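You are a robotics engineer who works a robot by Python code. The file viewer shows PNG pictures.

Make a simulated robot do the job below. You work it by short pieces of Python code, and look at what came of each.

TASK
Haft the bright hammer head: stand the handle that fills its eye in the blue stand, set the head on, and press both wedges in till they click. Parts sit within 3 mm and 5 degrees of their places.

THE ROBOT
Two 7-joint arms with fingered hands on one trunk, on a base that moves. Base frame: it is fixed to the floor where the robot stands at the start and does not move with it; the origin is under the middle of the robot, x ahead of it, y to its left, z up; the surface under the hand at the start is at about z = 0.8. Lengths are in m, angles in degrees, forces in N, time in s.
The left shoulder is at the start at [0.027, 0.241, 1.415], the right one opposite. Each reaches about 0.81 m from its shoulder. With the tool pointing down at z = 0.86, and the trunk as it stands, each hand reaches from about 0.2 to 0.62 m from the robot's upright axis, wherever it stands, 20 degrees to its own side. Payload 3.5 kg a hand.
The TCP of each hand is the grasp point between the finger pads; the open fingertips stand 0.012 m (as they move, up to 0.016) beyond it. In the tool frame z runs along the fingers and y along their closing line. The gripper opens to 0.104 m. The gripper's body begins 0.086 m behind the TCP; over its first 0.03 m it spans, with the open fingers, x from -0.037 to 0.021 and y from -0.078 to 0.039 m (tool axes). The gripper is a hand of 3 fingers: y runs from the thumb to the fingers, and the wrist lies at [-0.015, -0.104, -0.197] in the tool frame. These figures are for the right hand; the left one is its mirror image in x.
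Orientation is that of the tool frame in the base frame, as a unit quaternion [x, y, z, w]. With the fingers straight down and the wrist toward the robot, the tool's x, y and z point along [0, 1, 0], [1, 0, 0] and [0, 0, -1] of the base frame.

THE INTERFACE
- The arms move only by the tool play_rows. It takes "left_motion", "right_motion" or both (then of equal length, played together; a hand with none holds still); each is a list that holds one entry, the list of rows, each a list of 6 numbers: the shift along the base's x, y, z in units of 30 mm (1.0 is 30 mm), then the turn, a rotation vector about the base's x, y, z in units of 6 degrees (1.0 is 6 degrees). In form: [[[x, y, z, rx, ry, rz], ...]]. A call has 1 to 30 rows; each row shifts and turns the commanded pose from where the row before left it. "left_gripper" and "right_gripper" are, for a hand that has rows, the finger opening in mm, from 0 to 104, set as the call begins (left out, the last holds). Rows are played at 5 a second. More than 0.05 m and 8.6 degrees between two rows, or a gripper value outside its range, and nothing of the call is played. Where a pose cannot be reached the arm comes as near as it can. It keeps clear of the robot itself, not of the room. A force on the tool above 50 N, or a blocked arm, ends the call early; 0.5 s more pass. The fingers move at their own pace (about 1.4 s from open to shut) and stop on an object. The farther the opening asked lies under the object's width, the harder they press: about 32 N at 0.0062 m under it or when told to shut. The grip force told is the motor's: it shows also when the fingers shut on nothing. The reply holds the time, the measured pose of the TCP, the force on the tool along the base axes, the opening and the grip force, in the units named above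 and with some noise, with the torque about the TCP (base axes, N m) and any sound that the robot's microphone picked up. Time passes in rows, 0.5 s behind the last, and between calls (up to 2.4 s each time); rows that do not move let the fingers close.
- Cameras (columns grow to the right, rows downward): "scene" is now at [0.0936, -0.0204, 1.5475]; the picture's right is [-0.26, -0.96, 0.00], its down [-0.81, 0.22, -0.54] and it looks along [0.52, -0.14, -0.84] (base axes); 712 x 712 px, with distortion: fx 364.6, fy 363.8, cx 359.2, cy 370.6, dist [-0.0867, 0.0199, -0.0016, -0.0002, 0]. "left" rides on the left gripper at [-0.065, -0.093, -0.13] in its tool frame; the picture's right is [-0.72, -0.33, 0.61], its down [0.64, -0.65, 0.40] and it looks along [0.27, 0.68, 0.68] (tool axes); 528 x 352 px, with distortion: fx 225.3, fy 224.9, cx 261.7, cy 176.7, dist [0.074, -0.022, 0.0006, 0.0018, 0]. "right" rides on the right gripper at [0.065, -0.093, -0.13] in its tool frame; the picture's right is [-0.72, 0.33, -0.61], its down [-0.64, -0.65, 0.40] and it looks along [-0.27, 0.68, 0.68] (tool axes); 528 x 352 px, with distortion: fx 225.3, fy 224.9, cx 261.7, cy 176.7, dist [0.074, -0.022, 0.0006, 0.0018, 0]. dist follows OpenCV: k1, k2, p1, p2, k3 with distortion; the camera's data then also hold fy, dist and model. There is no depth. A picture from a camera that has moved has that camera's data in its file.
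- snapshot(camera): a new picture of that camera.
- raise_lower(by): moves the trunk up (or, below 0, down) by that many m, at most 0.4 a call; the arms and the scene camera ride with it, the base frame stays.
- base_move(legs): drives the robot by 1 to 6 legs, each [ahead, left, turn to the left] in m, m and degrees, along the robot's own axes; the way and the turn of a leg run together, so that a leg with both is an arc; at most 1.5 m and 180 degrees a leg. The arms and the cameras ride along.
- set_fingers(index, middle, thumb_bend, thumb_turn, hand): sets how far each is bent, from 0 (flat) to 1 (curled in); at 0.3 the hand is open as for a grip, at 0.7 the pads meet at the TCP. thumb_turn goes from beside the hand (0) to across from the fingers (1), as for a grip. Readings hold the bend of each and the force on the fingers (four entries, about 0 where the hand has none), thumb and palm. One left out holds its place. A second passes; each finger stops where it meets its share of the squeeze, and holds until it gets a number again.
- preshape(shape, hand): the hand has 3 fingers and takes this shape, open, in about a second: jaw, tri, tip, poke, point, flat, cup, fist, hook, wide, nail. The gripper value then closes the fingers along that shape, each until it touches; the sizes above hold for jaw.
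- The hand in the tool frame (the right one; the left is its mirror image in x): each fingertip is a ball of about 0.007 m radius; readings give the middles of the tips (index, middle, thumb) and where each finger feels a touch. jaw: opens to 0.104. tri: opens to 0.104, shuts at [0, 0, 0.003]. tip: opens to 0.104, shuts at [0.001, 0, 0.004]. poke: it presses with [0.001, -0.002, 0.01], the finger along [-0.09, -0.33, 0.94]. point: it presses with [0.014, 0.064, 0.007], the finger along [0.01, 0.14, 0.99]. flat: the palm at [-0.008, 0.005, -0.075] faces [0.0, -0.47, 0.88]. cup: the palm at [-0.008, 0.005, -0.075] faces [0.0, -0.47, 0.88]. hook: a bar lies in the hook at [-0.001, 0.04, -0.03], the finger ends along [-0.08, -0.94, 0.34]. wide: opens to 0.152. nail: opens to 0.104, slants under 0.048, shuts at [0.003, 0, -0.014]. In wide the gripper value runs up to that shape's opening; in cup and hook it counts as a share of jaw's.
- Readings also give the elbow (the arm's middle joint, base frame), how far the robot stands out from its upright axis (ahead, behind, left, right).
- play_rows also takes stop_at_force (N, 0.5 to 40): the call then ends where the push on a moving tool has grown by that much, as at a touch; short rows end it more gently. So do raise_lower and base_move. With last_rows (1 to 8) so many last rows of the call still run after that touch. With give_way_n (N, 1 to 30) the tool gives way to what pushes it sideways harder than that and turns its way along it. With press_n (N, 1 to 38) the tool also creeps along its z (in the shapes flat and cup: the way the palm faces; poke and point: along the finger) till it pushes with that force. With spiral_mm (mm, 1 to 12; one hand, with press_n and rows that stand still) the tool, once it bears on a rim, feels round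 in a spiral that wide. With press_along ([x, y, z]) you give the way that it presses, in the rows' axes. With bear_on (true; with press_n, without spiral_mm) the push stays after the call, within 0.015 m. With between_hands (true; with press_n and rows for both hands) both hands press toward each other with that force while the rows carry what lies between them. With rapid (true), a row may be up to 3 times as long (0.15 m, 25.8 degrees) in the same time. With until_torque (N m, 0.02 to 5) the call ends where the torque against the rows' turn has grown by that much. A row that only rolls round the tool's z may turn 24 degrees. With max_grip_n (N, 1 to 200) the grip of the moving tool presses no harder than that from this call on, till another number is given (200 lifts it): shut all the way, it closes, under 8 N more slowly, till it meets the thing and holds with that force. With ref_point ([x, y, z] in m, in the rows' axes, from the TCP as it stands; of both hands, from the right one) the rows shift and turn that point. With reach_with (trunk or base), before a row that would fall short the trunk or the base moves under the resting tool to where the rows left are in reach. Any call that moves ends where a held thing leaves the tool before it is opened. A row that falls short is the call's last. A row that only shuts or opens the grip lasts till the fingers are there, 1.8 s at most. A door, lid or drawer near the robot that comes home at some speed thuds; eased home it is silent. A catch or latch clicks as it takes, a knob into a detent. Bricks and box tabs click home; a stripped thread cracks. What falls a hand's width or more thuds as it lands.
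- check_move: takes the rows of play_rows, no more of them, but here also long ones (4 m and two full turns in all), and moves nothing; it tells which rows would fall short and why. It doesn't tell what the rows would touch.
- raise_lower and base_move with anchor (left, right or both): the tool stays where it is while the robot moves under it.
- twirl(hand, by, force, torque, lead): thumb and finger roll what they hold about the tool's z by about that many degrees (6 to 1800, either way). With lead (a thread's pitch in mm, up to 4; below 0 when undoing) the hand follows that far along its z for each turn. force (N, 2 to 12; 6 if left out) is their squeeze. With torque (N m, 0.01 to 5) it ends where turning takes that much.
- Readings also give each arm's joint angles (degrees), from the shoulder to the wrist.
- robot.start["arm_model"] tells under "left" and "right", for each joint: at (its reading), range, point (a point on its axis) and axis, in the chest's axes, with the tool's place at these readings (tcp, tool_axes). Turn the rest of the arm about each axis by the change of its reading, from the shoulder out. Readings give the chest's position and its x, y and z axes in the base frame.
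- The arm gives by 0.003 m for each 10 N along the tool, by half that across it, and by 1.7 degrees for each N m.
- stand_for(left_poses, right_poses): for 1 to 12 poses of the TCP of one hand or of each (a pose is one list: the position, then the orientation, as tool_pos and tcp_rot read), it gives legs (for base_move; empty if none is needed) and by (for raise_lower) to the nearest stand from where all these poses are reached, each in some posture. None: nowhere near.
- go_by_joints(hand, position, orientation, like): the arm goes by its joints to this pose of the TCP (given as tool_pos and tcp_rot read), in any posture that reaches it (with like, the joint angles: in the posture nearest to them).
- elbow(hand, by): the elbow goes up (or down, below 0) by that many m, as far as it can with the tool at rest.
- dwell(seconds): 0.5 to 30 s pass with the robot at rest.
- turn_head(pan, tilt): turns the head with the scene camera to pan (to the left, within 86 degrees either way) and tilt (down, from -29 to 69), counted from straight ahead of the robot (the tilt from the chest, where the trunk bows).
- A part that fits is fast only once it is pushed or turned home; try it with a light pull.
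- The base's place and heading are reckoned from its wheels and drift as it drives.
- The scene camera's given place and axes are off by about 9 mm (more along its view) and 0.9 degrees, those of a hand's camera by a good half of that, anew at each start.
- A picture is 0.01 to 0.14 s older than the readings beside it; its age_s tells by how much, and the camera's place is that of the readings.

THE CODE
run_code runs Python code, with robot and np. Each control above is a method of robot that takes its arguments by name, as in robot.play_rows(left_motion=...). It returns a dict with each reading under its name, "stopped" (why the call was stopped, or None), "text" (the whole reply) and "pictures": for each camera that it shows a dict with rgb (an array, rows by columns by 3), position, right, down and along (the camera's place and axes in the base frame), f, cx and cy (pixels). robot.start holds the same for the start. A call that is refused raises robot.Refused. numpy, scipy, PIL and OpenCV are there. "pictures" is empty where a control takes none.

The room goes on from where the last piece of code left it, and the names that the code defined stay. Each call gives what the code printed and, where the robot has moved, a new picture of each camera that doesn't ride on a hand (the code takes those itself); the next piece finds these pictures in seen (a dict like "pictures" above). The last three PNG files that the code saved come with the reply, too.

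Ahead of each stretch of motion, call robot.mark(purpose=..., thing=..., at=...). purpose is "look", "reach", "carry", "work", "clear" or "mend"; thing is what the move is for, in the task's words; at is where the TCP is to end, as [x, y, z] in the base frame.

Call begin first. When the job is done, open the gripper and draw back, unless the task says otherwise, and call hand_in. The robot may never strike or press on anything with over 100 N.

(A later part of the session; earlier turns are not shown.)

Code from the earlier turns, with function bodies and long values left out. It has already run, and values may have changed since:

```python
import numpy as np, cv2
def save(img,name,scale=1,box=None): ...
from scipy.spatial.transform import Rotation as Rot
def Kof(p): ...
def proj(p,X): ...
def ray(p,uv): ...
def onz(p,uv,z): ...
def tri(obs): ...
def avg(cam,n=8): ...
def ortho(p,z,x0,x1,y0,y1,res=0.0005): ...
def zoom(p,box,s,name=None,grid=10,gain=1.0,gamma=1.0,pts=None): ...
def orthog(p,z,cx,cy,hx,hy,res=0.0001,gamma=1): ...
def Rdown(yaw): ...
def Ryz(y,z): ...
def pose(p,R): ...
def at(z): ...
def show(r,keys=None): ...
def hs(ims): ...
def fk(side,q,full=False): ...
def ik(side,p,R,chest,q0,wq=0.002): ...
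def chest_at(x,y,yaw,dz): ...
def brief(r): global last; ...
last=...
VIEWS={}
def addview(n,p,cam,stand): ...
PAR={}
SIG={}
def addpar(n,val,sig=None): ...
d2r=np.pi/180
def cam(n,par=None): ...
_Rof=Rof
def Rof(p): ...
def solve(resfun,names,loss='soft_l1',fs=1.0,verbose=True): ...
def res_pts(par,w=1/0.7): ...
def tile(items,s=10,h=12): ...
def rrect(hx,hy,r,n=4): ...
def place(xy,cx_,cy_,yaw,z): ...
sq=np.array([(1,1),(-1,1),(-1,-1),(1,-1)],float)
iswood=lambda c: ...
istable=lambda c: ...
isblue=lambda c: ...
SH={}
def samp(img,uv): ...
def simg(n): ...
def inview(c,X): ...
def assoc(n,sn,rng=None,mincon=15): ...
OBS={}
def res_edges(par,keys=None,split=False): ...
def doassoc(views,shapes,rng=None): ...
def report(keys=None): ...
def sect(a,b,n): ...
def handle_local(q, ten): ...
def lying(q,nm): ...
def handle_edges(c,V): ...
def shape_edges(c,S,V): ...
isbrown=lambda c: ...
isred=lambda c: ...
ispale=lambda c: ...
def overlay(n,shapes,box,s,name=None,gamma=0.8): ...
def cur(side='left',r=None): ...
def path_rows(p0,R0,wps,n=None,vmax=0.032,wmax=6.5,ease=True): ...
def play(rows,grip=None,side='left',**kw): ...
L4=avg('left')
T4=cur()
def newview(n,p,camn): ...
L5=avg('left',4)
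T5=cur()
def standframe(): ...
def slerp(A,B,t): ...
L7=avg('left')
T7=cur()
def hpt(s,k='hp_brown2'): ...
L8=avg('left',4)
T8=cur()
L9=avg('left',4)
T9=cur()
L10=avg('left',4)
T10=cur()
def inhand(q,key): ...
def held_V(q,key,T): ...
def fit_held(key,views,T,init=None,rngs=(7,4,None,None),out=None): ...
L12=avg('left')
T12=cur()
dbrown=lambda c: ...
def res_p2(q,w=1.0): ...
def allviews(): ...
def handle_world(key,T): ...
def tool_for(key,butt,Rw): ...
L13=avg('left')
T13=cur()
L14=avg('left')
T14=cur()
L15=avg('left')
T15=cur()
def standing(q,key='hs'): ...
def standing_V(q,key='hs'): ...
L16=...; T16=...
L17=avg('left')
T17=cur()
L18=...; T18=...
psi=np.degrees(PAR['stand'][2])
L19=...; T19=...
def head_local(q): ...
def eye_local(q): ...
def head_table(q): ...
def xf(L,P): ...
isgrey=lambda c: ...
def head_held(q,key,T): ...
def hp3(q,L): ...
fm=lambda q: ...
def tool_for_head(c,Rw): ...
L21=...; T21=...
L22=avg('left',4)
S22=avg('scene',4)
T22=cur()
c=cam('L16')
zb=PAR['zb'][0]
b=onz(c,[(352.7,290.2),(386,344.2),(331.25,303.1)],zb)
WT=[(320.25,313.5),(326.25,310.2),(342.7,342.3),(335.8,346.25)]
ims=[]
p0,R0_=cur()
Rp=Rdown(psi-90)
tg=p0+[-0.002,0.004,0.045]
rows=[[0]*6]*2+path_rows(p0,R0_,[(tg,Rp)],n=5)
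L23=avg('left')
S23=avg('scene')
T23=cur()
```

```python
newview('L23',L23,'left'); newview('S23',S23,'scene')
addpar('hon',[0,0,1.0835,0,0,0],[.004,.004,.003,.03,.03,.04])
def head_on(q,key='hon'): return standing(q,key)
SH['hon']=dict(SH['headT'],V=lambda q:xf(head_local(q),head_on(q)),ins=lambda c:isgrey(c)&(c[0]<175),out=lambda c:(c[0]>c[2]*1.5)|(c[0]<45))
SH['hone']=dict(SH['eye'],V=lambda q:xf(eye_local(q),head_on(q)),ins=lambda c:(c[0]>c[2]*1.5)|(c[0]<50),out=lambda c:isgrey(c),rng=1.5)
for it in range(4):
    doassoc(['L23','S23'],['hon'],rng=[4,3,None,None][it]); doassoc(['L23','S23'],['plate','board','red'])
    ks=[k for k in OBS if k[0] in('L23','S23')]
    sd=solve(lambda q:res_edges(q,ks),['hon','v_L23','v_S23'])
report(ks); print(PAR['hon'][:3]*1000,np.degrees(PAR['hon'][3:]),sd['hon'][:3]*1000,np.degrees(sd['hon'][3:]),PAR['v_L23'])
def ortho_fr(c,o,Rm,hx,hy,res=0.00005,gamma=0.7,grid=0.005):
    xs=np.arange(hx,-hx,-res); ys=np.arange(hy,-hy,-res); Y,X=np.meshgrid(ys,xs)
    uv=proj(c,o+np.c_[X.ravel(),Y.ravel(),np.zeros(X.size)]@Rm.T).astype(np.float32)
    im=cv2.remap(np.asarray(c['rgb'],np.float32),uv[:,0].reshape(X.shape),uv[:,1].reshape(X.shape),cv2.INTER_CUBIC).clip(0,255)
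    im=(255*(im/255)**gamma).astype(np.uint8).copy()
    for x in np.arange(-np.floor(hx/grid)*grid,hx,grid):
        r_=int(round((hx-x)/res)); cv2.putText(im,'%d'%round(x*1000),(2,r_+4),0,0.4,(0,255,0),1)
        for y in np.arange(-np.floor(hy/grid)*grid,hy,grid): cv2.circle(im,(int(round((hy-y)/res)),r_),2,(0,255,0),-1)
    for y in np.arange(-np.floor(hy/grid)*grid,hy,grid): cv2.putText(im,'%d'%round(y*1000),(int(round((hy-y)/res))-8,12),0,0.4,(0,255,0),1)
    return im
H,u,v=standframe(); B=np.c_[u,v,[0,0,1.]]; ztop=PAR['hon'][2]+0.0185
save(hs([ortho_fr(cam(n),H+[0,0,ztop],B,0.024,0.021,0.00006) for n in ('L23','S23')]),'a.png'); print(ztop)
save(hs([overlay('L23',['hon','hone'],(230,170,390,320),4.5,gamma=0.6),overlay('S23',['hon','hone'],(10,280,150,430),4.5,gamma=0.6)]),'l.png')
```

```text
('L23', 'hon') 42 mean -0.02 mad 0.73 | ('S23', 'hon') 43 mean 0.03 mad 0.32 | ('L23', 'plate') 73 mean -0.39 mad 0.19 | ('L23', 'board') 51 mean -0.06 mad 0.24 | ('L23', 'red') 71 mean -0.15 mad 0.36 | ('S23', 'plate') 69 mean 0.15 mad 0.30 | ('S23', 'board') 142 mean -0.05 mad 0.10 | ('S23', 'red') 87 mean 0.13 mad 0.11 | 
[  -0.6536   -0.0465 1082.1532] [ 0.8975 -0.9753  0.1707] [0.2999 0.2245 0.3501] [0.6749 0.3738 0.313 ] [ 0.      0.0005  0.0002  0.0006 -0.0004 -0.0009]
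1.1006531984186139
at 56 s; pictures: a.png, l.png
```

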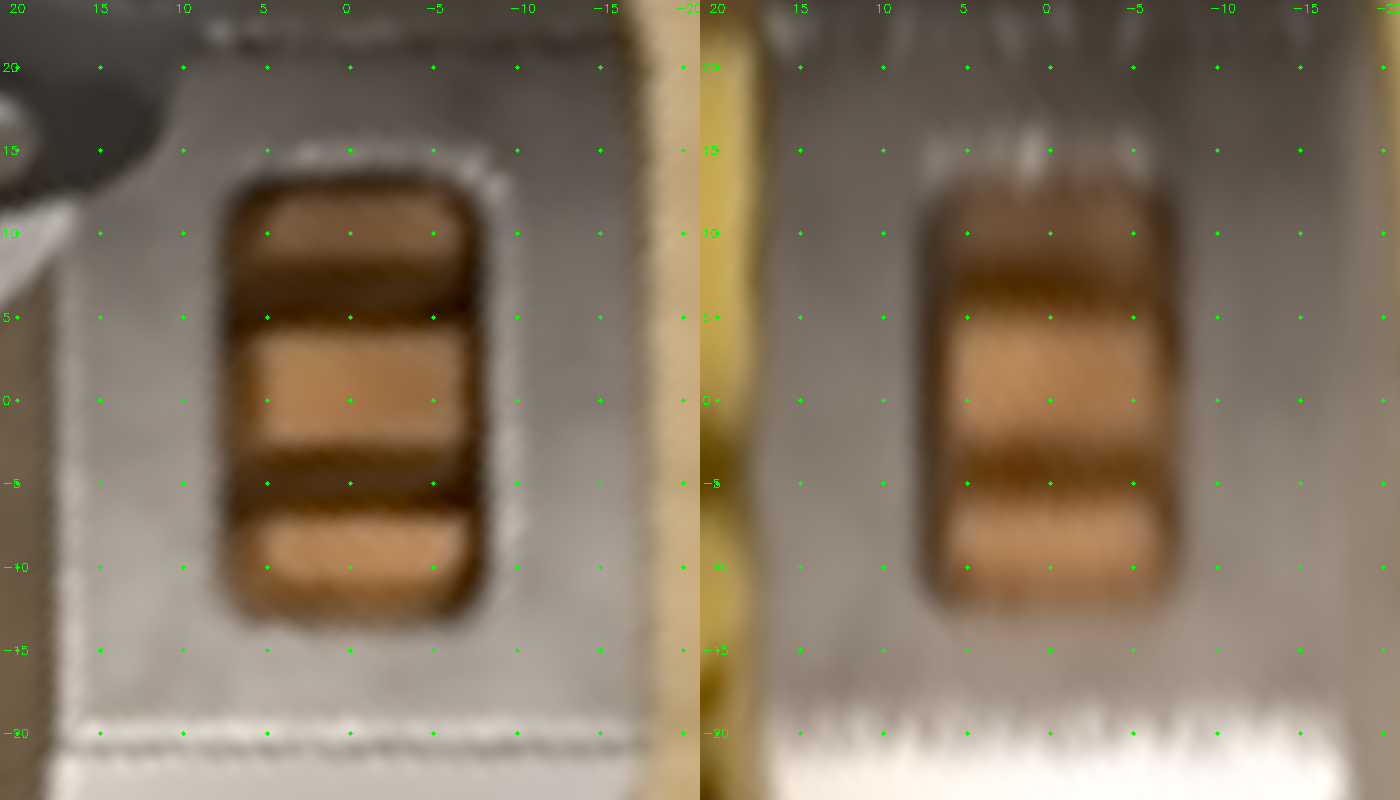

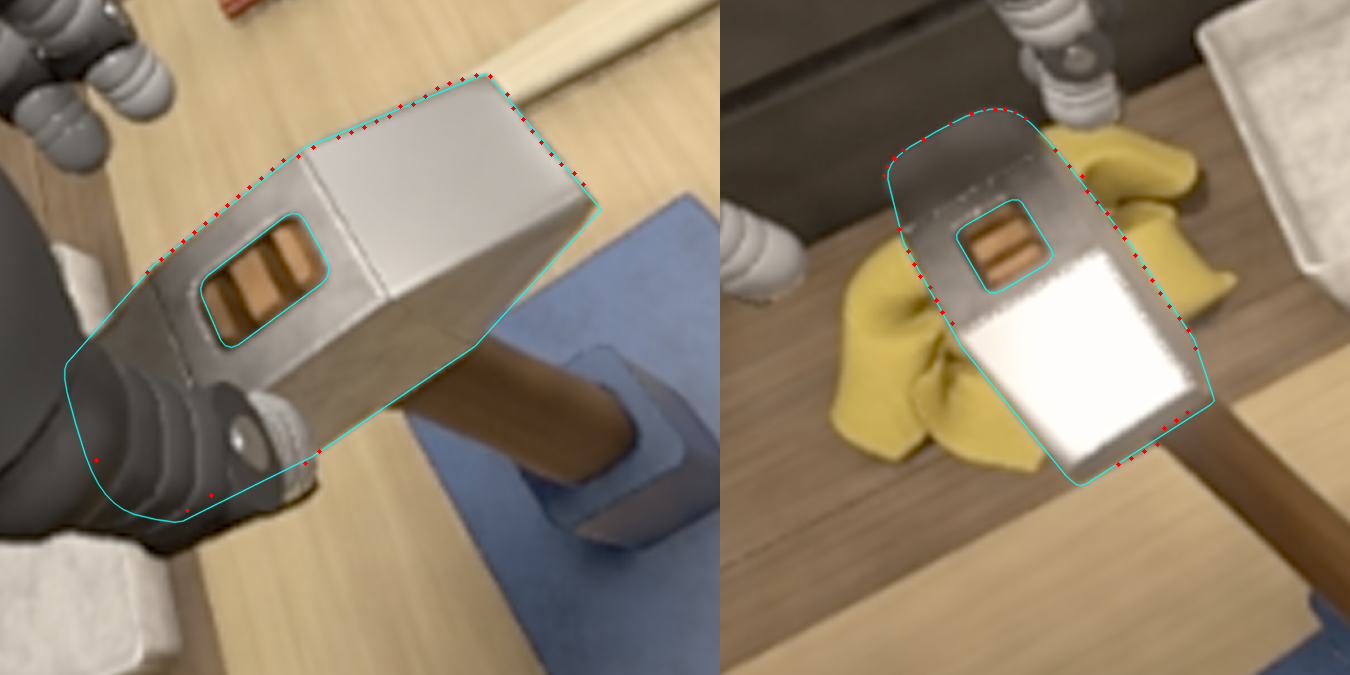

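```python
W2=np.array([0.4992,-0.0122,0.838]); Rw_=Rdown(3.0)
robot.mark(purpose='reach',thing='first wedge',at=[float(W2[0]),float(W2[1]),0.8375])
r=robot.preshape(shape='tip',hand='left'); brief(r)
p0,R0_=cur()
wps=[([0.50,-0.095,1.128],Rdown(-66)),([0.502,-0.035,1.05],Rdown(-35)),([0.501,-0.016,0.93],Rdown(-4)),([W2[0],W2[1],0.862],Rw_)]
rows=path_rows(p0,R0_,wps,vmax=0.028,wmax=6.5)
c=robot.check_move(left_motion=[rows+[[0,0,-0.85,0,0,0]]]); print(len(rows),c['text'])
if c['text'].startswith('every row'):
    r=play(rows,grip=28,max_grip_n=5)
    L24=avg('left');S24=avg('scene'); T24=cur(); save(L24['rgb'],'l.png',2)
```

```text
time_s: 57.0
left_tool_pos: [0.4962, -0.1661, 1.1285]
left_tcp_rot: [0.995, 0.096, -0.001, 0.002]
left_contact_force: [-0.7, 0.0, -0.3]
left_ft_torque: [0.0, 0.0, 0.0]
left_finger_gap: 0.0979
left_grasp_force: 0.0
left_shape: tip
left_bend: [0.3, 0.9, 0.34, 0.98]
left_finger forces: [0.0, 0.0, 0.0, 0.1, 0.0, 0.1]
left_fingertips: [[0.0001, 0.0576, 0.0019], [0.0093, -0.0041, -0.0422], [0.0005, -0.0598, 0.0026]]
left_joint angles: [60.2, 49.8, -25.4, 116.1, 89.1, -94.2, -7.7]
left_elbow: [0.3835, 0.1257, 1.1453]
robot x, y, heading: [0.0223, -0.2406, -17.9]
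chest position: [0.0548, -0.2495, 1.2446]
chest axes: [[0.9469, -0.3061, -0.098], [0.3076, 0.9515, 0.0], [0.0933, -0.0301, 0.9952]]
17 every row is in reach
left fingertips at the last pose, as now bent (base frame): [[0.557, -0.009, 0.837], [0.494, -0.003, 0.883], [0.44, -0.015, 0.837]]
time_s: 60.9
left_tool_pos: [0.4987, -0.0122, 0.8638]
left_tcp_rot: [0.688, 0.725, 0.002, -0.001]
left_contact_force: [-1.2, -0.1, 1.0]
left_ft_torque: [-0.02, -0.04, -0.04]
left_finger_gap: 0.0297
left_grasp_force: 0.0
left_shape: tip
left_bend: [0.59, 0.93, 0.58, 1.0]
left_finger forces: [0.1, 0.1, 0.0, 0.1, 0.0, 0.0]
left_fingertips: [[0.0007, 0.0207, 0.0036], [0.0093, -0.0044, -0.0467], [-0.0005, -0.0217, 0.0031]]
left_joint angles: [-8.5, 49.0, -5.6, 127.5, 15.9, -75.1, 53.6]
left_elbow: [0.1945, 0.1952, 1.0376]
left joints allow a turn about the tool's z of: [230.0, -90.0]
robot x, y, heading: [0.0223, -0.2406, -17.9]
chest position: [0.0548, -0.2495, 1.2444]
chest axes: [[0.9469, -0.3061, -0.0981], [0.3076, 0.9515, 0.0], [0.0933, -0.0301, 0.9952]]
at 61 s; pictures: scene, l.png
```

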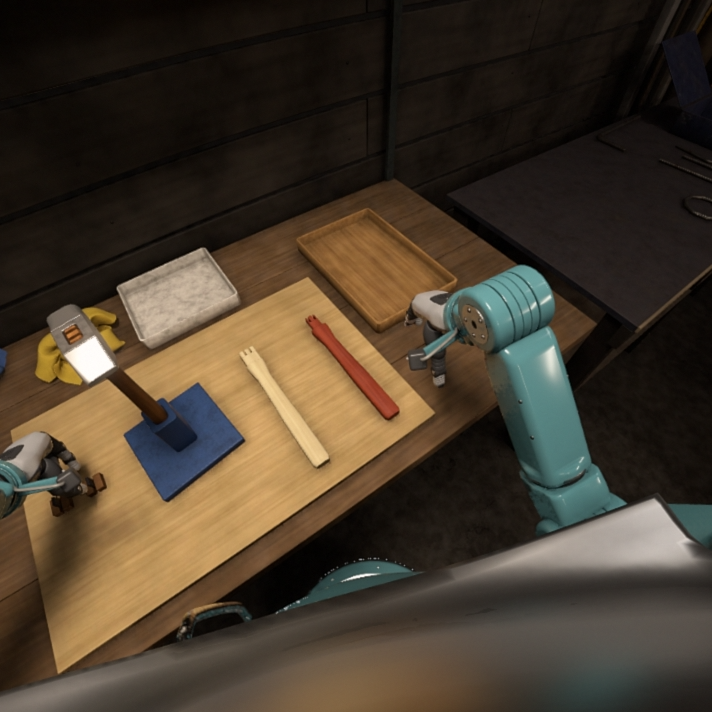

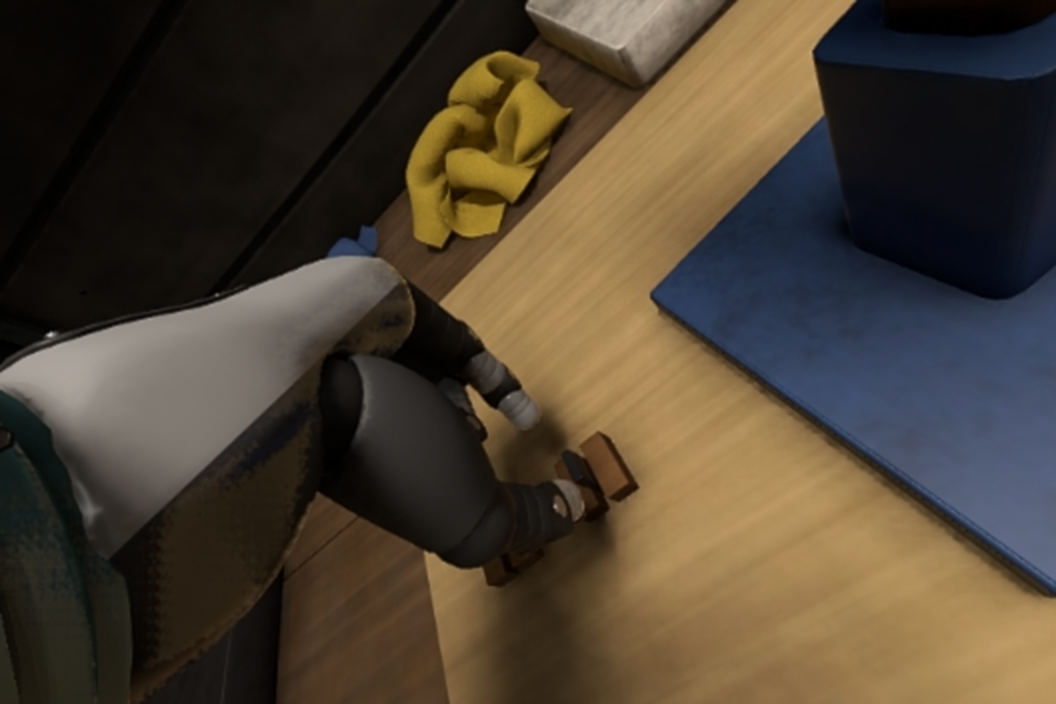

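```python
newview('L24',L24,'left')
addpar('hold2',[0.4992,-0.0122,np.radians(3)]); addpar('hold1',[0.4963,0.0432,np.radians(3)])
addpar('hdim',[0.0143,0.0024,0.0140,0.008],0.002)  # half length, inner, outer, height
addpar('wd',[0.00725,0.002,0.838],[0.001,0.001,0.003]); addpar('w2',[0.4992,-0.0122,np.radians(3)]); addpar('w1',[0.4963,0.0432,np.radians(3)])
def slab(q,k,sg,top=False):
    l,a,b_,h=q['hdim']; xy=np.array([(l,a),(-l,a),(-l,b_),(l,b_)])*[1,sg]
    return place(xy,*q[k],q['zb'][0]+h) if top else np.vstack([place(xy,*q[k],z) for z in (q['zb'][0],q['zb'][0]+h)])
isslab=lambda c:(c[0]>c[1]*1.3)&(c[0]>c[2]*1.9)
isw2=lambda c:(c[0]>70)&(c[1]>0.72*c[0])&(c[0]>c[2]*1.3)
for k in '12':
    for sg,nm in ((1,'L'),(-1,'R')):
        SH['slab'+k+nm]=dict(V=lambda q,k=k,sg=sg:slab(q,'hold'+k,sg),kind='hull',ins=isslab,out=isw2,step=2,w=0.7,margin=1,rng=2.0)
    SH['wtop'+k]=dict(V=lambda q,k=k:place(sq*q['wd'][:2],*q['w'+k],q['wd'][2]),kind='loop',ins=lambda c:c[0]<c[2]*1.35,out=lambda c:c[0]>c[2]*1.45,step=1.5,w=1,margin=0.7,rng=1.5)
wv=['L1','R1','L2','S1','S2','S4','S12','S19','S23','L16','L17','L18','L24']
shp=['slab1L','slab1R','slab2L','slab2R']
for it in range(3):
    doassoc(wv,shp); doassoc(['L16','L17','L18','L24'],['wtop2']); doassoc(['R1','S19','S23','S12'],['wtop1','wtop2']); doassoc(['L24','L18'],['board'])
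    ks=[k for k in OBS if k[1] in shp+['wtop1','wtop2'] or k[0] in ('L24','L18')]
    sd=solve(lambda q:res_edges(q,ks),['hold1','hold2','hdim','wd','w1','w2','v_L24','v_L18'])
for k in sd: print(k,PAR[k],sd[k])
save(hs([overlay('L24',shp+['wtop2'],(260,205,330,275),9,gamma=0.5),overlay('L16',shp+['wtop2'],(305,280,390,352),9,gamma=0.5)]),'l.png')
save(hs([overlay('R1',shp+['wtop1','wtop2'],(18,122,104,182),8,gamma=0.6),overlay('S19',shp+['wtop1','wtop2'],(42,465,112,525),8,gamma=0.6)]),'a.png')
```

```text
hold1 [0.4962 0.042  0.0625] [0.0002 0.0001 0.0111]
hold2 [ 0.499  -0.0129  0.0521] [0.0001 0.0001 0.0052]
hdim [0.0138 0.0024 0.0138 0.0105] [0.0001 0.0002 0.0001 0.0004]
wd [0.0073 0.0022 0.8406] [0.0001 0.     0.0008]
w1 [0.6171 0.0483 0.0154] [83.702   4.4443 13.9239]
w2 [ 0.4988 -0.0127  0.0594] [0.0002 0.0003 0.0109]
v_L24 [-0.0004  0.0004  0.0006  0.0007 -0.     -0.0003] [0.0002 0.0002 0.0003 0.0009 0.0009 0.0009]
v_L18 [-0.0002 -0.0006  0.0008 -0.0011  0.0001  0.0001] [0.0002 0.0002 0.0002 0.0009 0.0009 0.0008]
at 61 s; pictures: l.png, a.png
```

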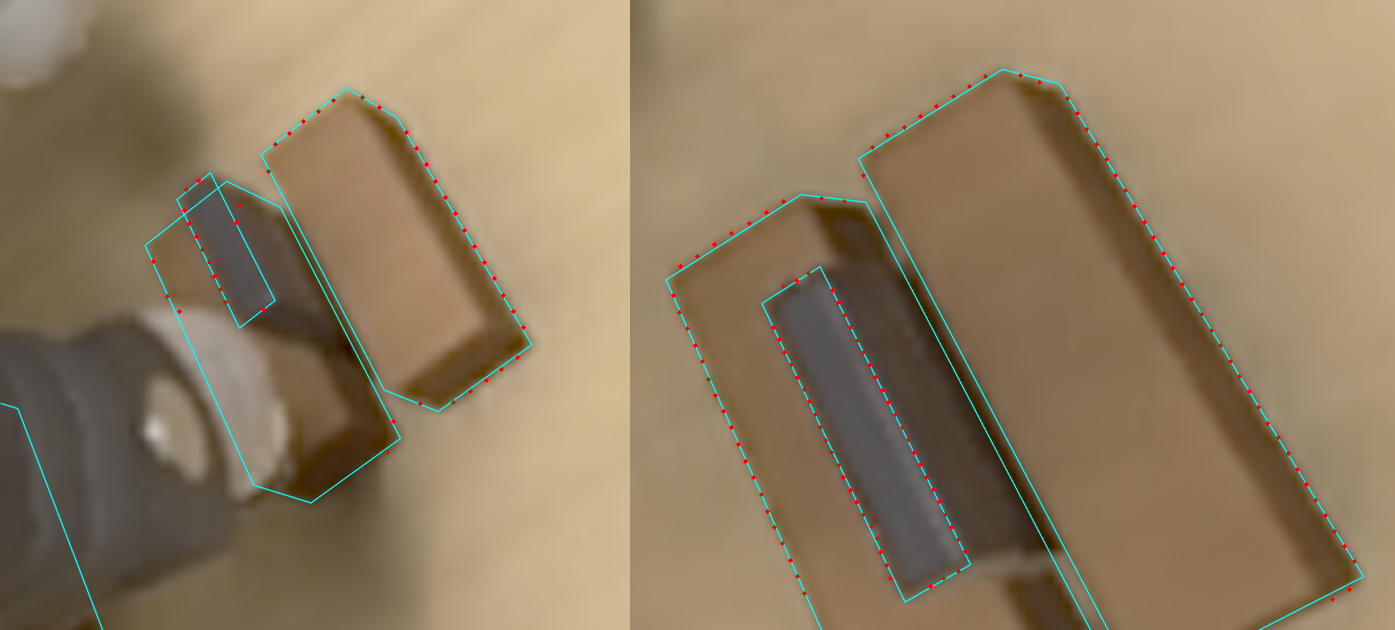

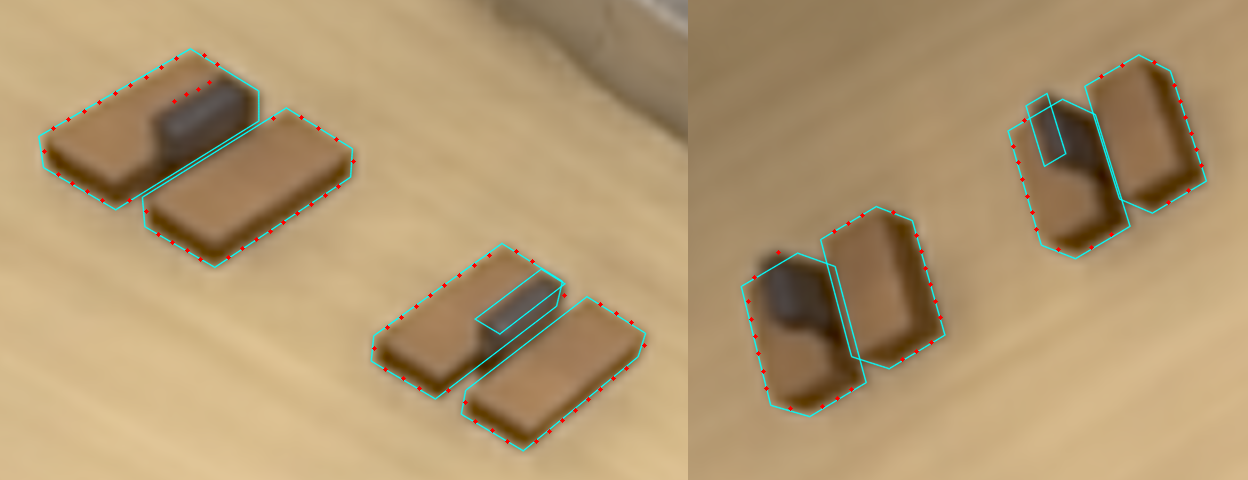

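```python
p0,R0_=cur(); tg=np.array([0.4992,-0.0126,0.8385])
rows=path_rows(p0,R0_,[(tg,Rdown(3.1))],n=5)
r=play(rows,grip=24,stop_at_force=3)
L25=avg('left'); T25=cur(); newview('L25',L25,'left')
im=overlay('L25',['slab2R','wtop2'],(225,185,315,275),11,gamma=0.5); save(im,'l.png')
```

```text
time_s: 62.5
left_tool_pos: [0.4994, -0.0117, 0.8392]
left_tcp_rot: [0.69, 0.724, 0.002, -0.002]
left_contact_force: [-0.4, 1.0, 0.3]
left_ft_torque: [0.02, 0.02, 0.05]
left_finger_gap: 0.0242
left_grasp_force: 0.1
left_shape: tip
left_bend: [0.61, 0.93, 0.61, 1.0]
left_finger forces: [0.0, 0.1, 0.0, 0.0, 0.0, 0.1]
left_fingertips: [[0.0003, 0.0187, 0.0049], [0.0093, -0.0044, -0.0467], [-0.0004, -0.0204, 0.0033]]
left_joint angles: [-9.1, 47.8, -7.8, 123.9, 13.3, -71.0, 54.0]
left_elbow: [0.1908, 0.1894, 1.0361]
left joints allow a turn about the tool's z of: [230.0, -100.0]
robot x, y, heading: [0.0223, -0.2406, -17.9]
chest position: [0.0548, -0.2495, 1.2446]
chest axes: [[0.9469, -0.3061, -0.098], [0.3076, 0.9515, 0.0], [0.0933, -0.0301, 0.9952]]
at 63 s; pictures: scene, l.png
```

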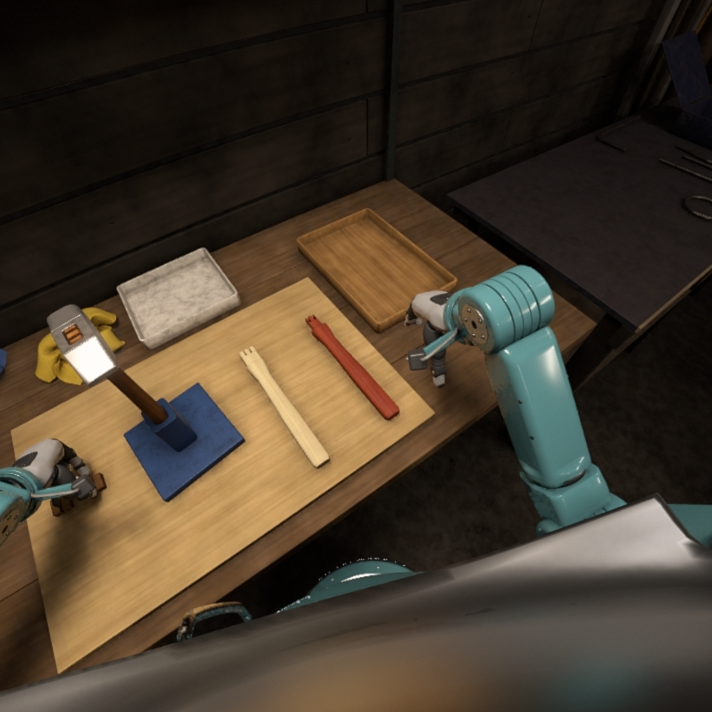

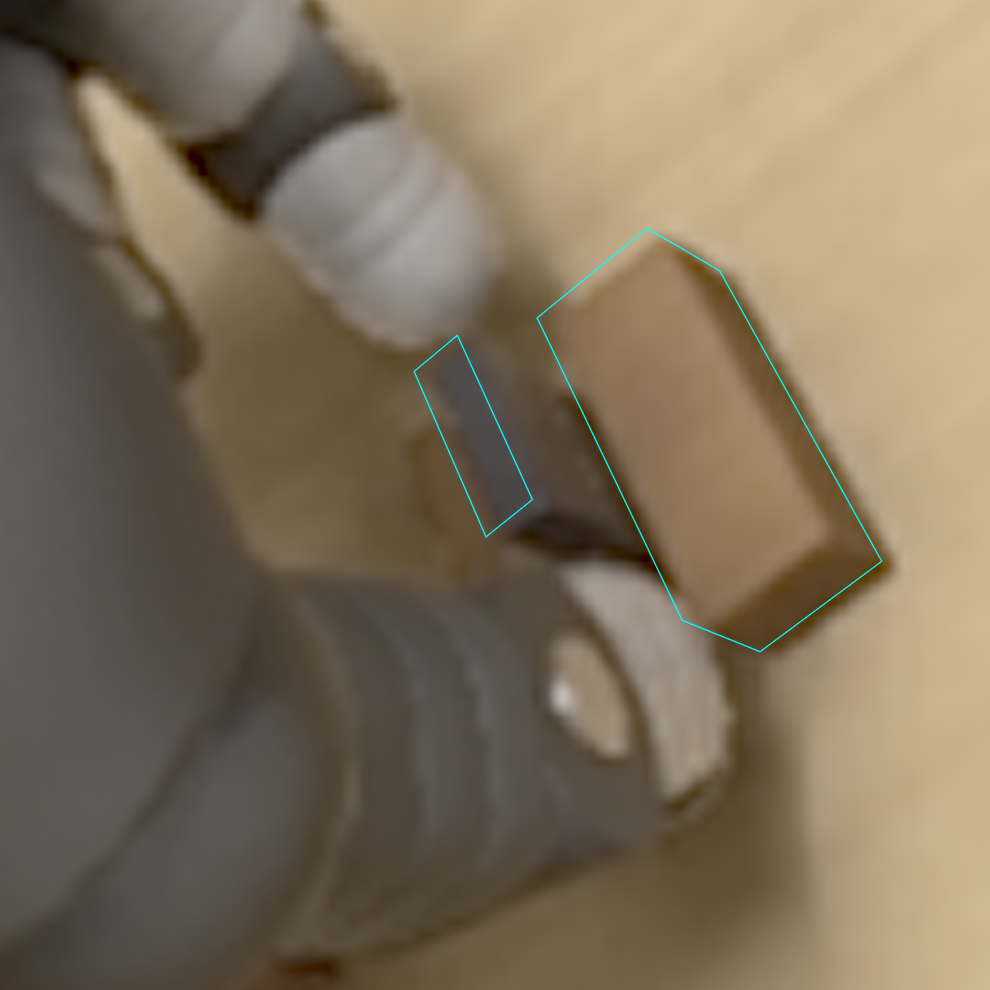

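```python
for it in range(3):
    doassoc(['L25'],['slab2R','wtop2','board'],rng=[3,None,None][it]); ks=[k for k in OBS if k[0]=='L25']
    SIG['v_L25']=np.array([.0007]*3+[.08*d2r]*3)
    sd=solve(lambda q:res_edges(q,ks),['v_L25'])
report(ks); print(PAR['v_L25'],sd)
def tool_true(n,T,par=None):
    # tool pose implied by the fitted camera pose of view n
    par=dict(PAR); par['v_'+n]=np.zeros(6); c0=cam(n,par); c1=cam(n)
    D=c1['Rc'].T@c0['Rc']; return c1['position']+D@(T[0]-c0['position']),D@T[1]
Tt=tool_true('L25',T25); print(Tt[0])
wt=np.array([*PAR['w2'][:2],PAR['wd'][2]]); print('wedge top in tool',Tt[1].T@(wt-Tt[0])*1000)
def drawtips(im,n,T,tips,box,s):
    c=cam(n)
    for t in T[0]+np.array(tips)@T[1].T:
        uv=proj(c,t)[0]; rad=0.007/np.linalg.norm(t-c['position'])*c['f']*s
        cv2.circle(im,tuple(((uv-box[:2])*s).astype(int)),int(rad),(0,255,0),1); cv2.circle(im,tuple(((uv-box[:2])*s).astype(int)),2,(0,255,0),-1)
box=(225,185,315,275); im=overlay('L25',['slab2R','wtop2'],box,11,gamma=0.5); drawtips(im,'L25',Tt,last['left_fingertips'],box,11); save(im,'l.png')
```

```text
('L25', 'slab2R') 27 mean -0.10 mad 0.11 | ('L25', 'wtop2') 12 mean -0.06 mad 0.12 | ('L25', 'board') 31 mean -0.09 mad 0.07 | 
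[-0.0009 -0.0001  0.001   0.0002  0.0001 -0.0001] {'v_L25': array([0.0003, 0.0003, 0.0004, 0.0011, 0.0012, 0.0011])}
[ 0.5004 -0.0108  0.8391]
wedge top in tool [-1.8907 -1.6988 -1.4834]
at 63 s; pictures: l.png
```

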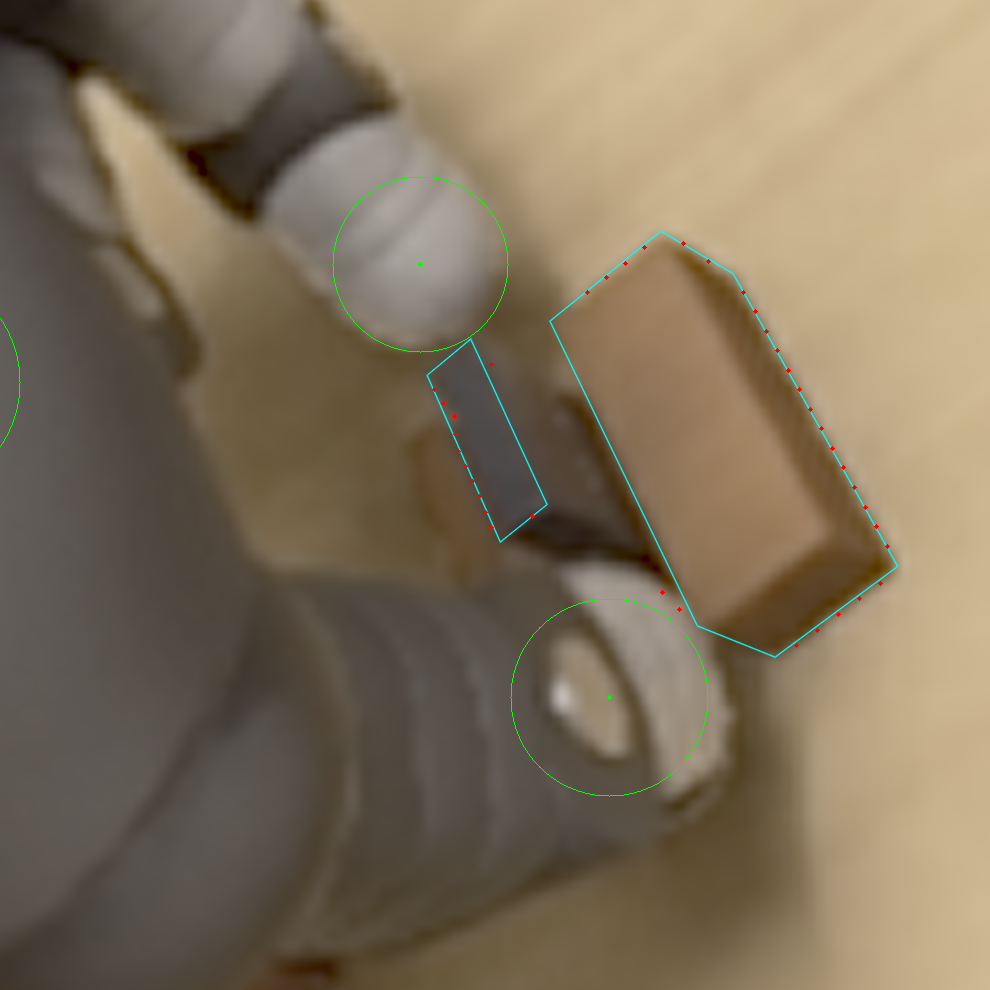

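```python
r=play([[-0.0008/0.03,-0.0018/0.03,-0.0003/0.03,0,0,0]])
def wedge_in_tool(n,k='2'):
    p=avg('left',6); T=cur(); newview(n,p,'left'); SIG['v_'+n]=np.array([.0008]*3+[.08*d2r]*3)
    for it in range(3):
        doassoc([n],['slab'+k+'R','wtop'+k,'board'],rng=[3,None,None][it]); ks=[q for q in OBS if q[0]==n]
        solve(lambda q:res_edges(q,ks),['v_'+n])
    report(ks); Tt=tool_true(n,T); wt=np.array([*PAR['w'+k][:2],PAR['wd'][2]]); e=Tt[1].T@(wt-Tt[0]); print('true tool',Tt[0],'wedge top in tool',e*1000)
    box=(225,185,315,275); im=overlay(n,['slab'+k+'R','wtop'+k],box,9,gamma=0.5); drawtips(im,n,Tt,last['left_fingertips'],box,9); save(im,'l.png')
    return e
e=wedge_in_tool('L26')
```

```text
time_s: 63.0
left_tool_pos: [0.4987, -0.0143, 0.8393]
left_tcp_rot: [0.689, 0.725, 0.002, -0.001]
left_contact_force: [0.6, -1.2, -0.2]
left_ft_torque: [-0.04, 0.01, -0.01]
left_finger_gap: 0.0242
left_grasp_force: 0.1
left_shape: tip
left_bend: [0.61, 0.93, 0.61, 1.0]
left_finger forces: [0.0, 0.0, 0.0, 0.1, 0.0, 0.0]
left_fingertips: [[0.0003, 0.0187, 0.0049], [0.0093, -0.0044, -0.0467], [-0.0004, -0.0204, 0.0033]]
left_joint angles: [-9.0, 47.6, -8.0, 124.1, 12.9, -71.3, 54.1]
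left_elbow: [0.1888, 0.1876, 1.0343]
left joints allow a turn about the tool's z of: [230.0, -100.0]
robot x, y, heading: [0.0223, -0.2406, -17.9]
chest position: [0.0547, -0.2495, 1.2446]
chest axes: [[0.9469, -0.3061, -0.098], [0.3076, 0.9515, 0.0], [0.0932, -0.0302, 0.9952]]
('L26', 'slab2R') 28 mean -0.08 mad 0.11 | ('L26', 'wtop2') 9 mean 0.01 mad 0.15 | ('L26', 'board') 30 mean 0.04 mad 0.05 | 
true tool [ 0.4988 -0.0139  0.8398] wedge top in tool [ 1.1598  0.0882 -0.7818]
at 63 s; pictures: scene, l.png
```

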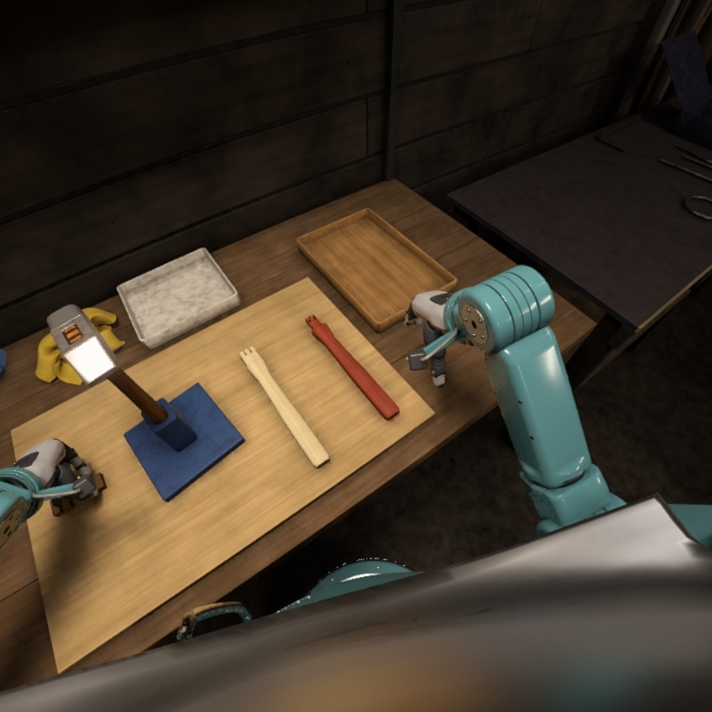

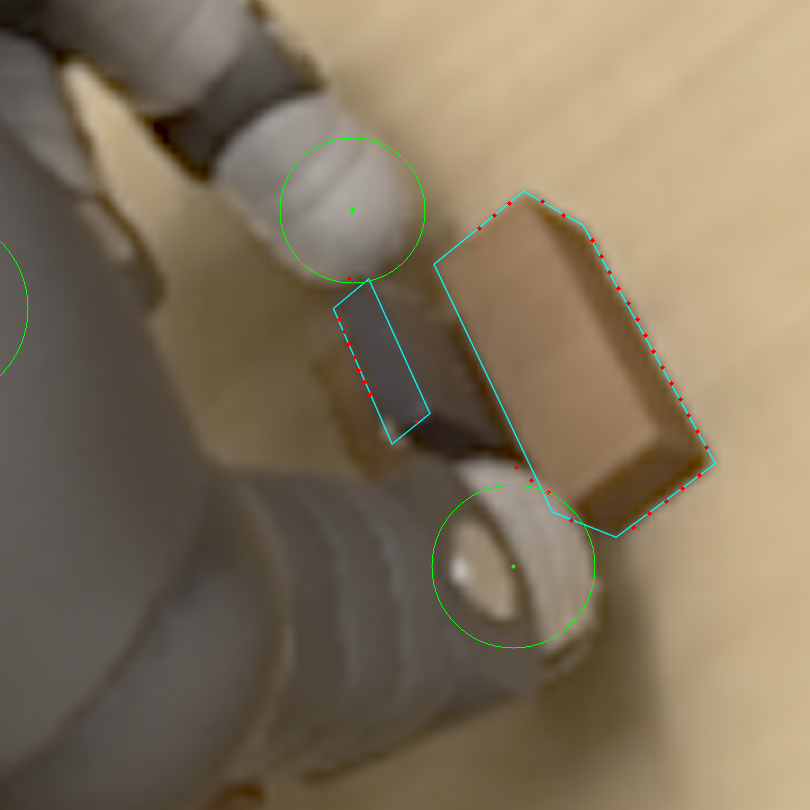

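```python
pairs=[(L4,T4),(L5,T5),(L7,T7),(L8,T8),(L9,T9),(L10,T10),(L12,T12),(L13,T13),(L14,T14),(L15,T15),(L16,T16),(L17,T17),(L18,T18),(L19,T19),(L21,T21),(L22,T22),(L23,T23),(L24,T24),(L25,T25)]
pp=np.array([T[1].T@(p['position']-T[0]) for p,T in pairs]); rr=Rot.from_matrix([_Rof(p)@T[1] for p,T in pairs])
CP=pp.mean(0); CR=rr.mean().as_matrix(); print(CP,pp.std(0)*1000,np.degrees((rr*rr.mean().inv()).as_rotvec().std(0)))
def tool_of(p):
    Rt=_Rof(p).T@CR; return p['position']-Rt@CP,Rt
def tool_fit(n): return tool_true(n,tool_of(VIEWS[n]['p']))
wt=np.array([*PAR['w2'][:2],PAR['wd'][2]])
for n in ('L24','L25','L26'):
    Tt=tool_fit(n); print(n,tool_of(VIEWS[n]['p'])[0],Tt[0],Tt[1].T@(wt-Tt[0])*1000)
box=(225,185,315,275); im=overlay('L26',['slab2R','wtop2'],box,9,gamma=0.5); drawtips(im,'L26',Tt,last['left_fingertips'],box,9); save(im,'l.png')
```

```text
[-0.0649 -0.0932 -0.1316] [1.2934 0.8744 0.8621] [0.0778 0.0796 0.0758]
L24 [ 0.499  -0.013   0.8637] [ 0.4991 -0.0122  0.8634] [-0.6416 -0.4074 22.7436]
L25 [ 0.4986 -0.012   0.8392] [ 0.4996 -0.0111  0.8391] [-1.5823 -0.8735 -1.5232]
L26 [ 0.4985 -0.0131  0.8387] [ 0.4986 -0.0127  0.8392] [-0.0104  0.1959 -1.4079]
at 63 s; pictures: l.png
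```

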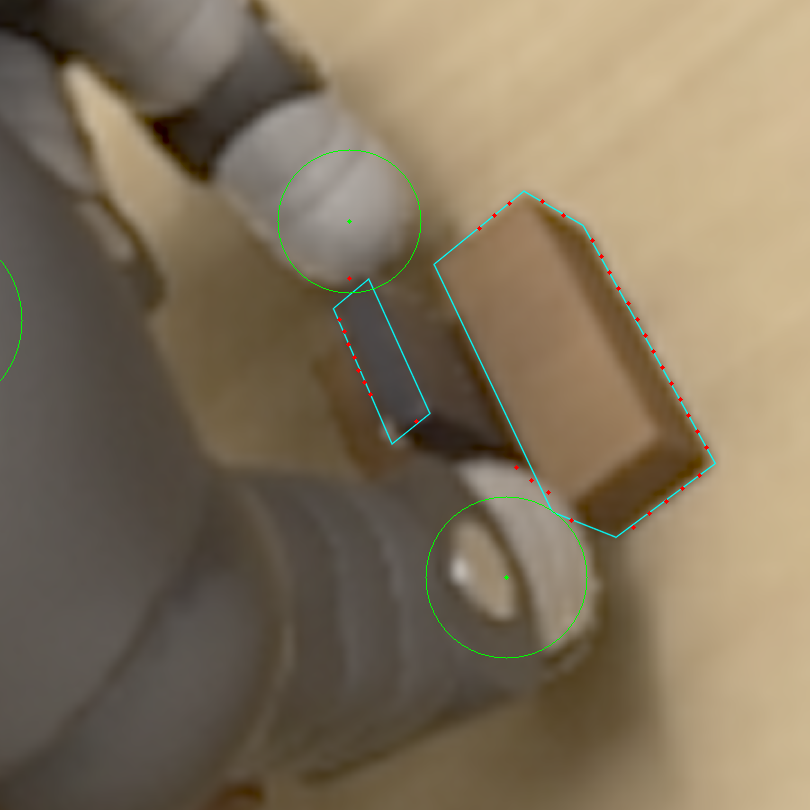

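```python
r=play([[0.02,0,0,0,0,0]]+[[0]*6]*4,grip=0,max_grip_n=5)
L27=avg('left',6); zoom(L27,(225,185,315,275),9,'l.png',gamma=0.5);
```

```text
time_s: 64.9
left_tool_pos: [0.5003, -0.0141, 0.8394]
left_tcp_rot: [0.689, 0.725, 0.002, -0.001]
left_contact_force: [-0.8, 0.2, -0.4]
left_mean force: [-0.15, 0.04, 0.16]
left_ft_torque: [0.0, 0.0, 0.02]
left_finger_gap: 0.0101
left_grasp_force: 5.1
left_shape: tip
left_bend: [0.65, 0.98, 0.66, 1.0]
left_finger forces: [5.0, 0.0, 0.1, 0.0, 5.0, 0.0]
left_fingertips: [[-0.0011, 0.0121, 0.0045], [0.0088, -0.0029, -0.0548], [-0.0003, -0.0127, 0.0026]]
left_touch: [[-0.0003, 0.0081, 0.0038], -, [0.0004, -0.0073, 0.0022]]
left_joint angles: [-8.7, 47.5, -8.2, 124.0, 13.0, -71.4, 54.0]
left_elbow: [0.1904, 0.1873, 1.0391]
left joints allow a turn about the tool's z of: [230.0, -100.0]
robot x, y, heading: [0.0223, -0.2406, -17.9]
chest position: [0.0548, -0.2495, 1.2446]
chest axes: [[0.9469, -0.3061, -0.098], [0.3076, 0.9515, 0.0], [0.0932, -0.0301, 0.9952]]
at 65 s; pictures: scene, l.png
```

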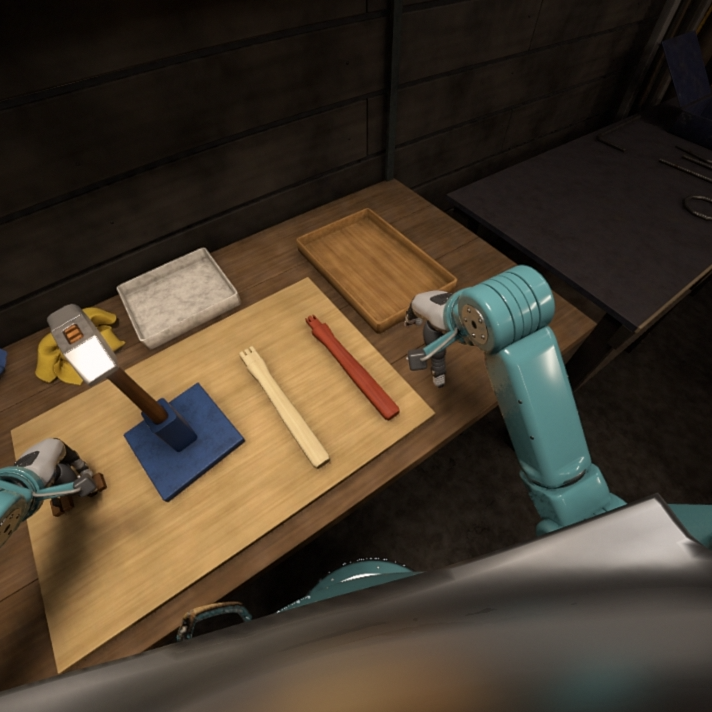

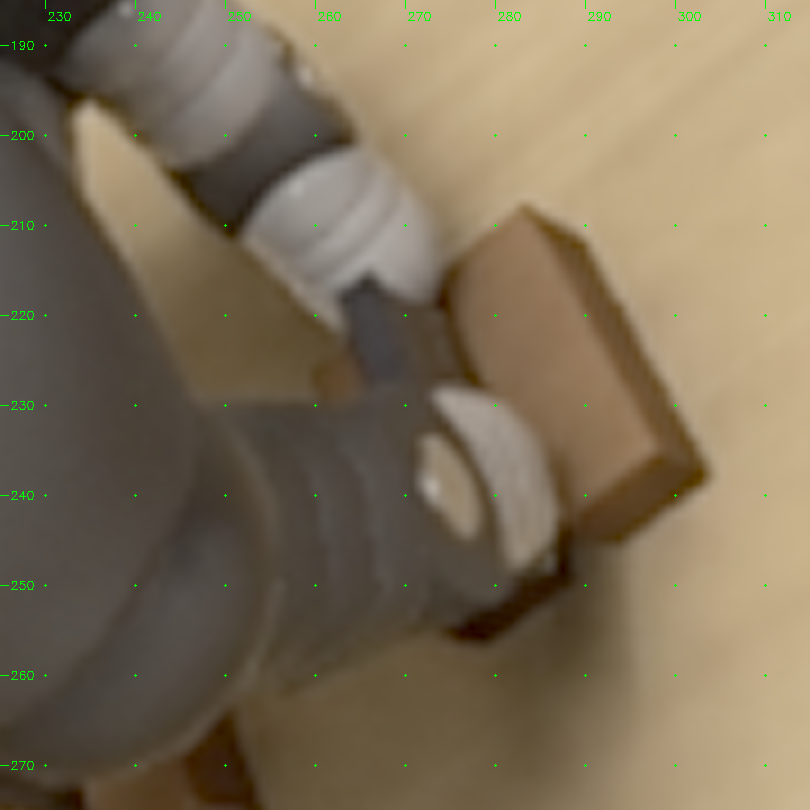

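```python
robot.mark(purpose='carry',thing='first wedge',at=[0.502,-0.166,1.116])
r=play([[0,0,0.1,0,0,0],[0,0,0.2,0,0,0],[0,0,0.27,0,0,0],[0,0,0.27,0,0,0]])
L28=avg('left'); S28=avg('scene'); save(hs([zoom(L28,(235,195,315,275),9,gamma=0.5),zoom(S28,(50,440,130,520),9,gamma=0.5)]),'l.png')
```

```text
time_s: 66.1
left_tool_pos: [0.4993, -0.0143, 0.8636]
left_tcp_rot: [0.689, 0.725, 0.002, -0.001]
left_contact_force: [-0.7, 0.2, 0.1]
left_ft_torque: [-0.01, 0.0, 0.01]
left_finger_gap: 0.0101
left_grasp_force: 5.0
left_shape: tip
left_bend: [0.65, 1.0, 0.66, 1.0]
left_finger forces: [5.1, 0.0, 0.0, 0.0, 5.1, 0.0]
left_fingertips: [[-0.0011, 0.0121, 0.0045], [0.0091, -0.003, -0.0572], [-0.0003, -0.0127, 0.0026]]
left_touch: [[-0.0006, 0.0082, 0.0027], -, [-0.0011, -0.007, 0.0035]]
left_joint angles: [-8.2, 49.1, -6.2, 127.6, 15.7, -75.3, 54.0]
left_elbow: [0.1964, 0.1932, 1.0415]
left joints allow a turn about the tool's z of: [230.0, -90.0]
robot x, y, heading: [0.0223, -0.2406, -17.9]
chest position: [0.0547, -0.2495, 1.2446]
chest axes: [[0.9469, -0.3061, -0.098], [0.3076, 0.9515, 0.0], [0.0932, -0.0302, 0.9952]]
at 66 s; pictures: scene, l.png
```

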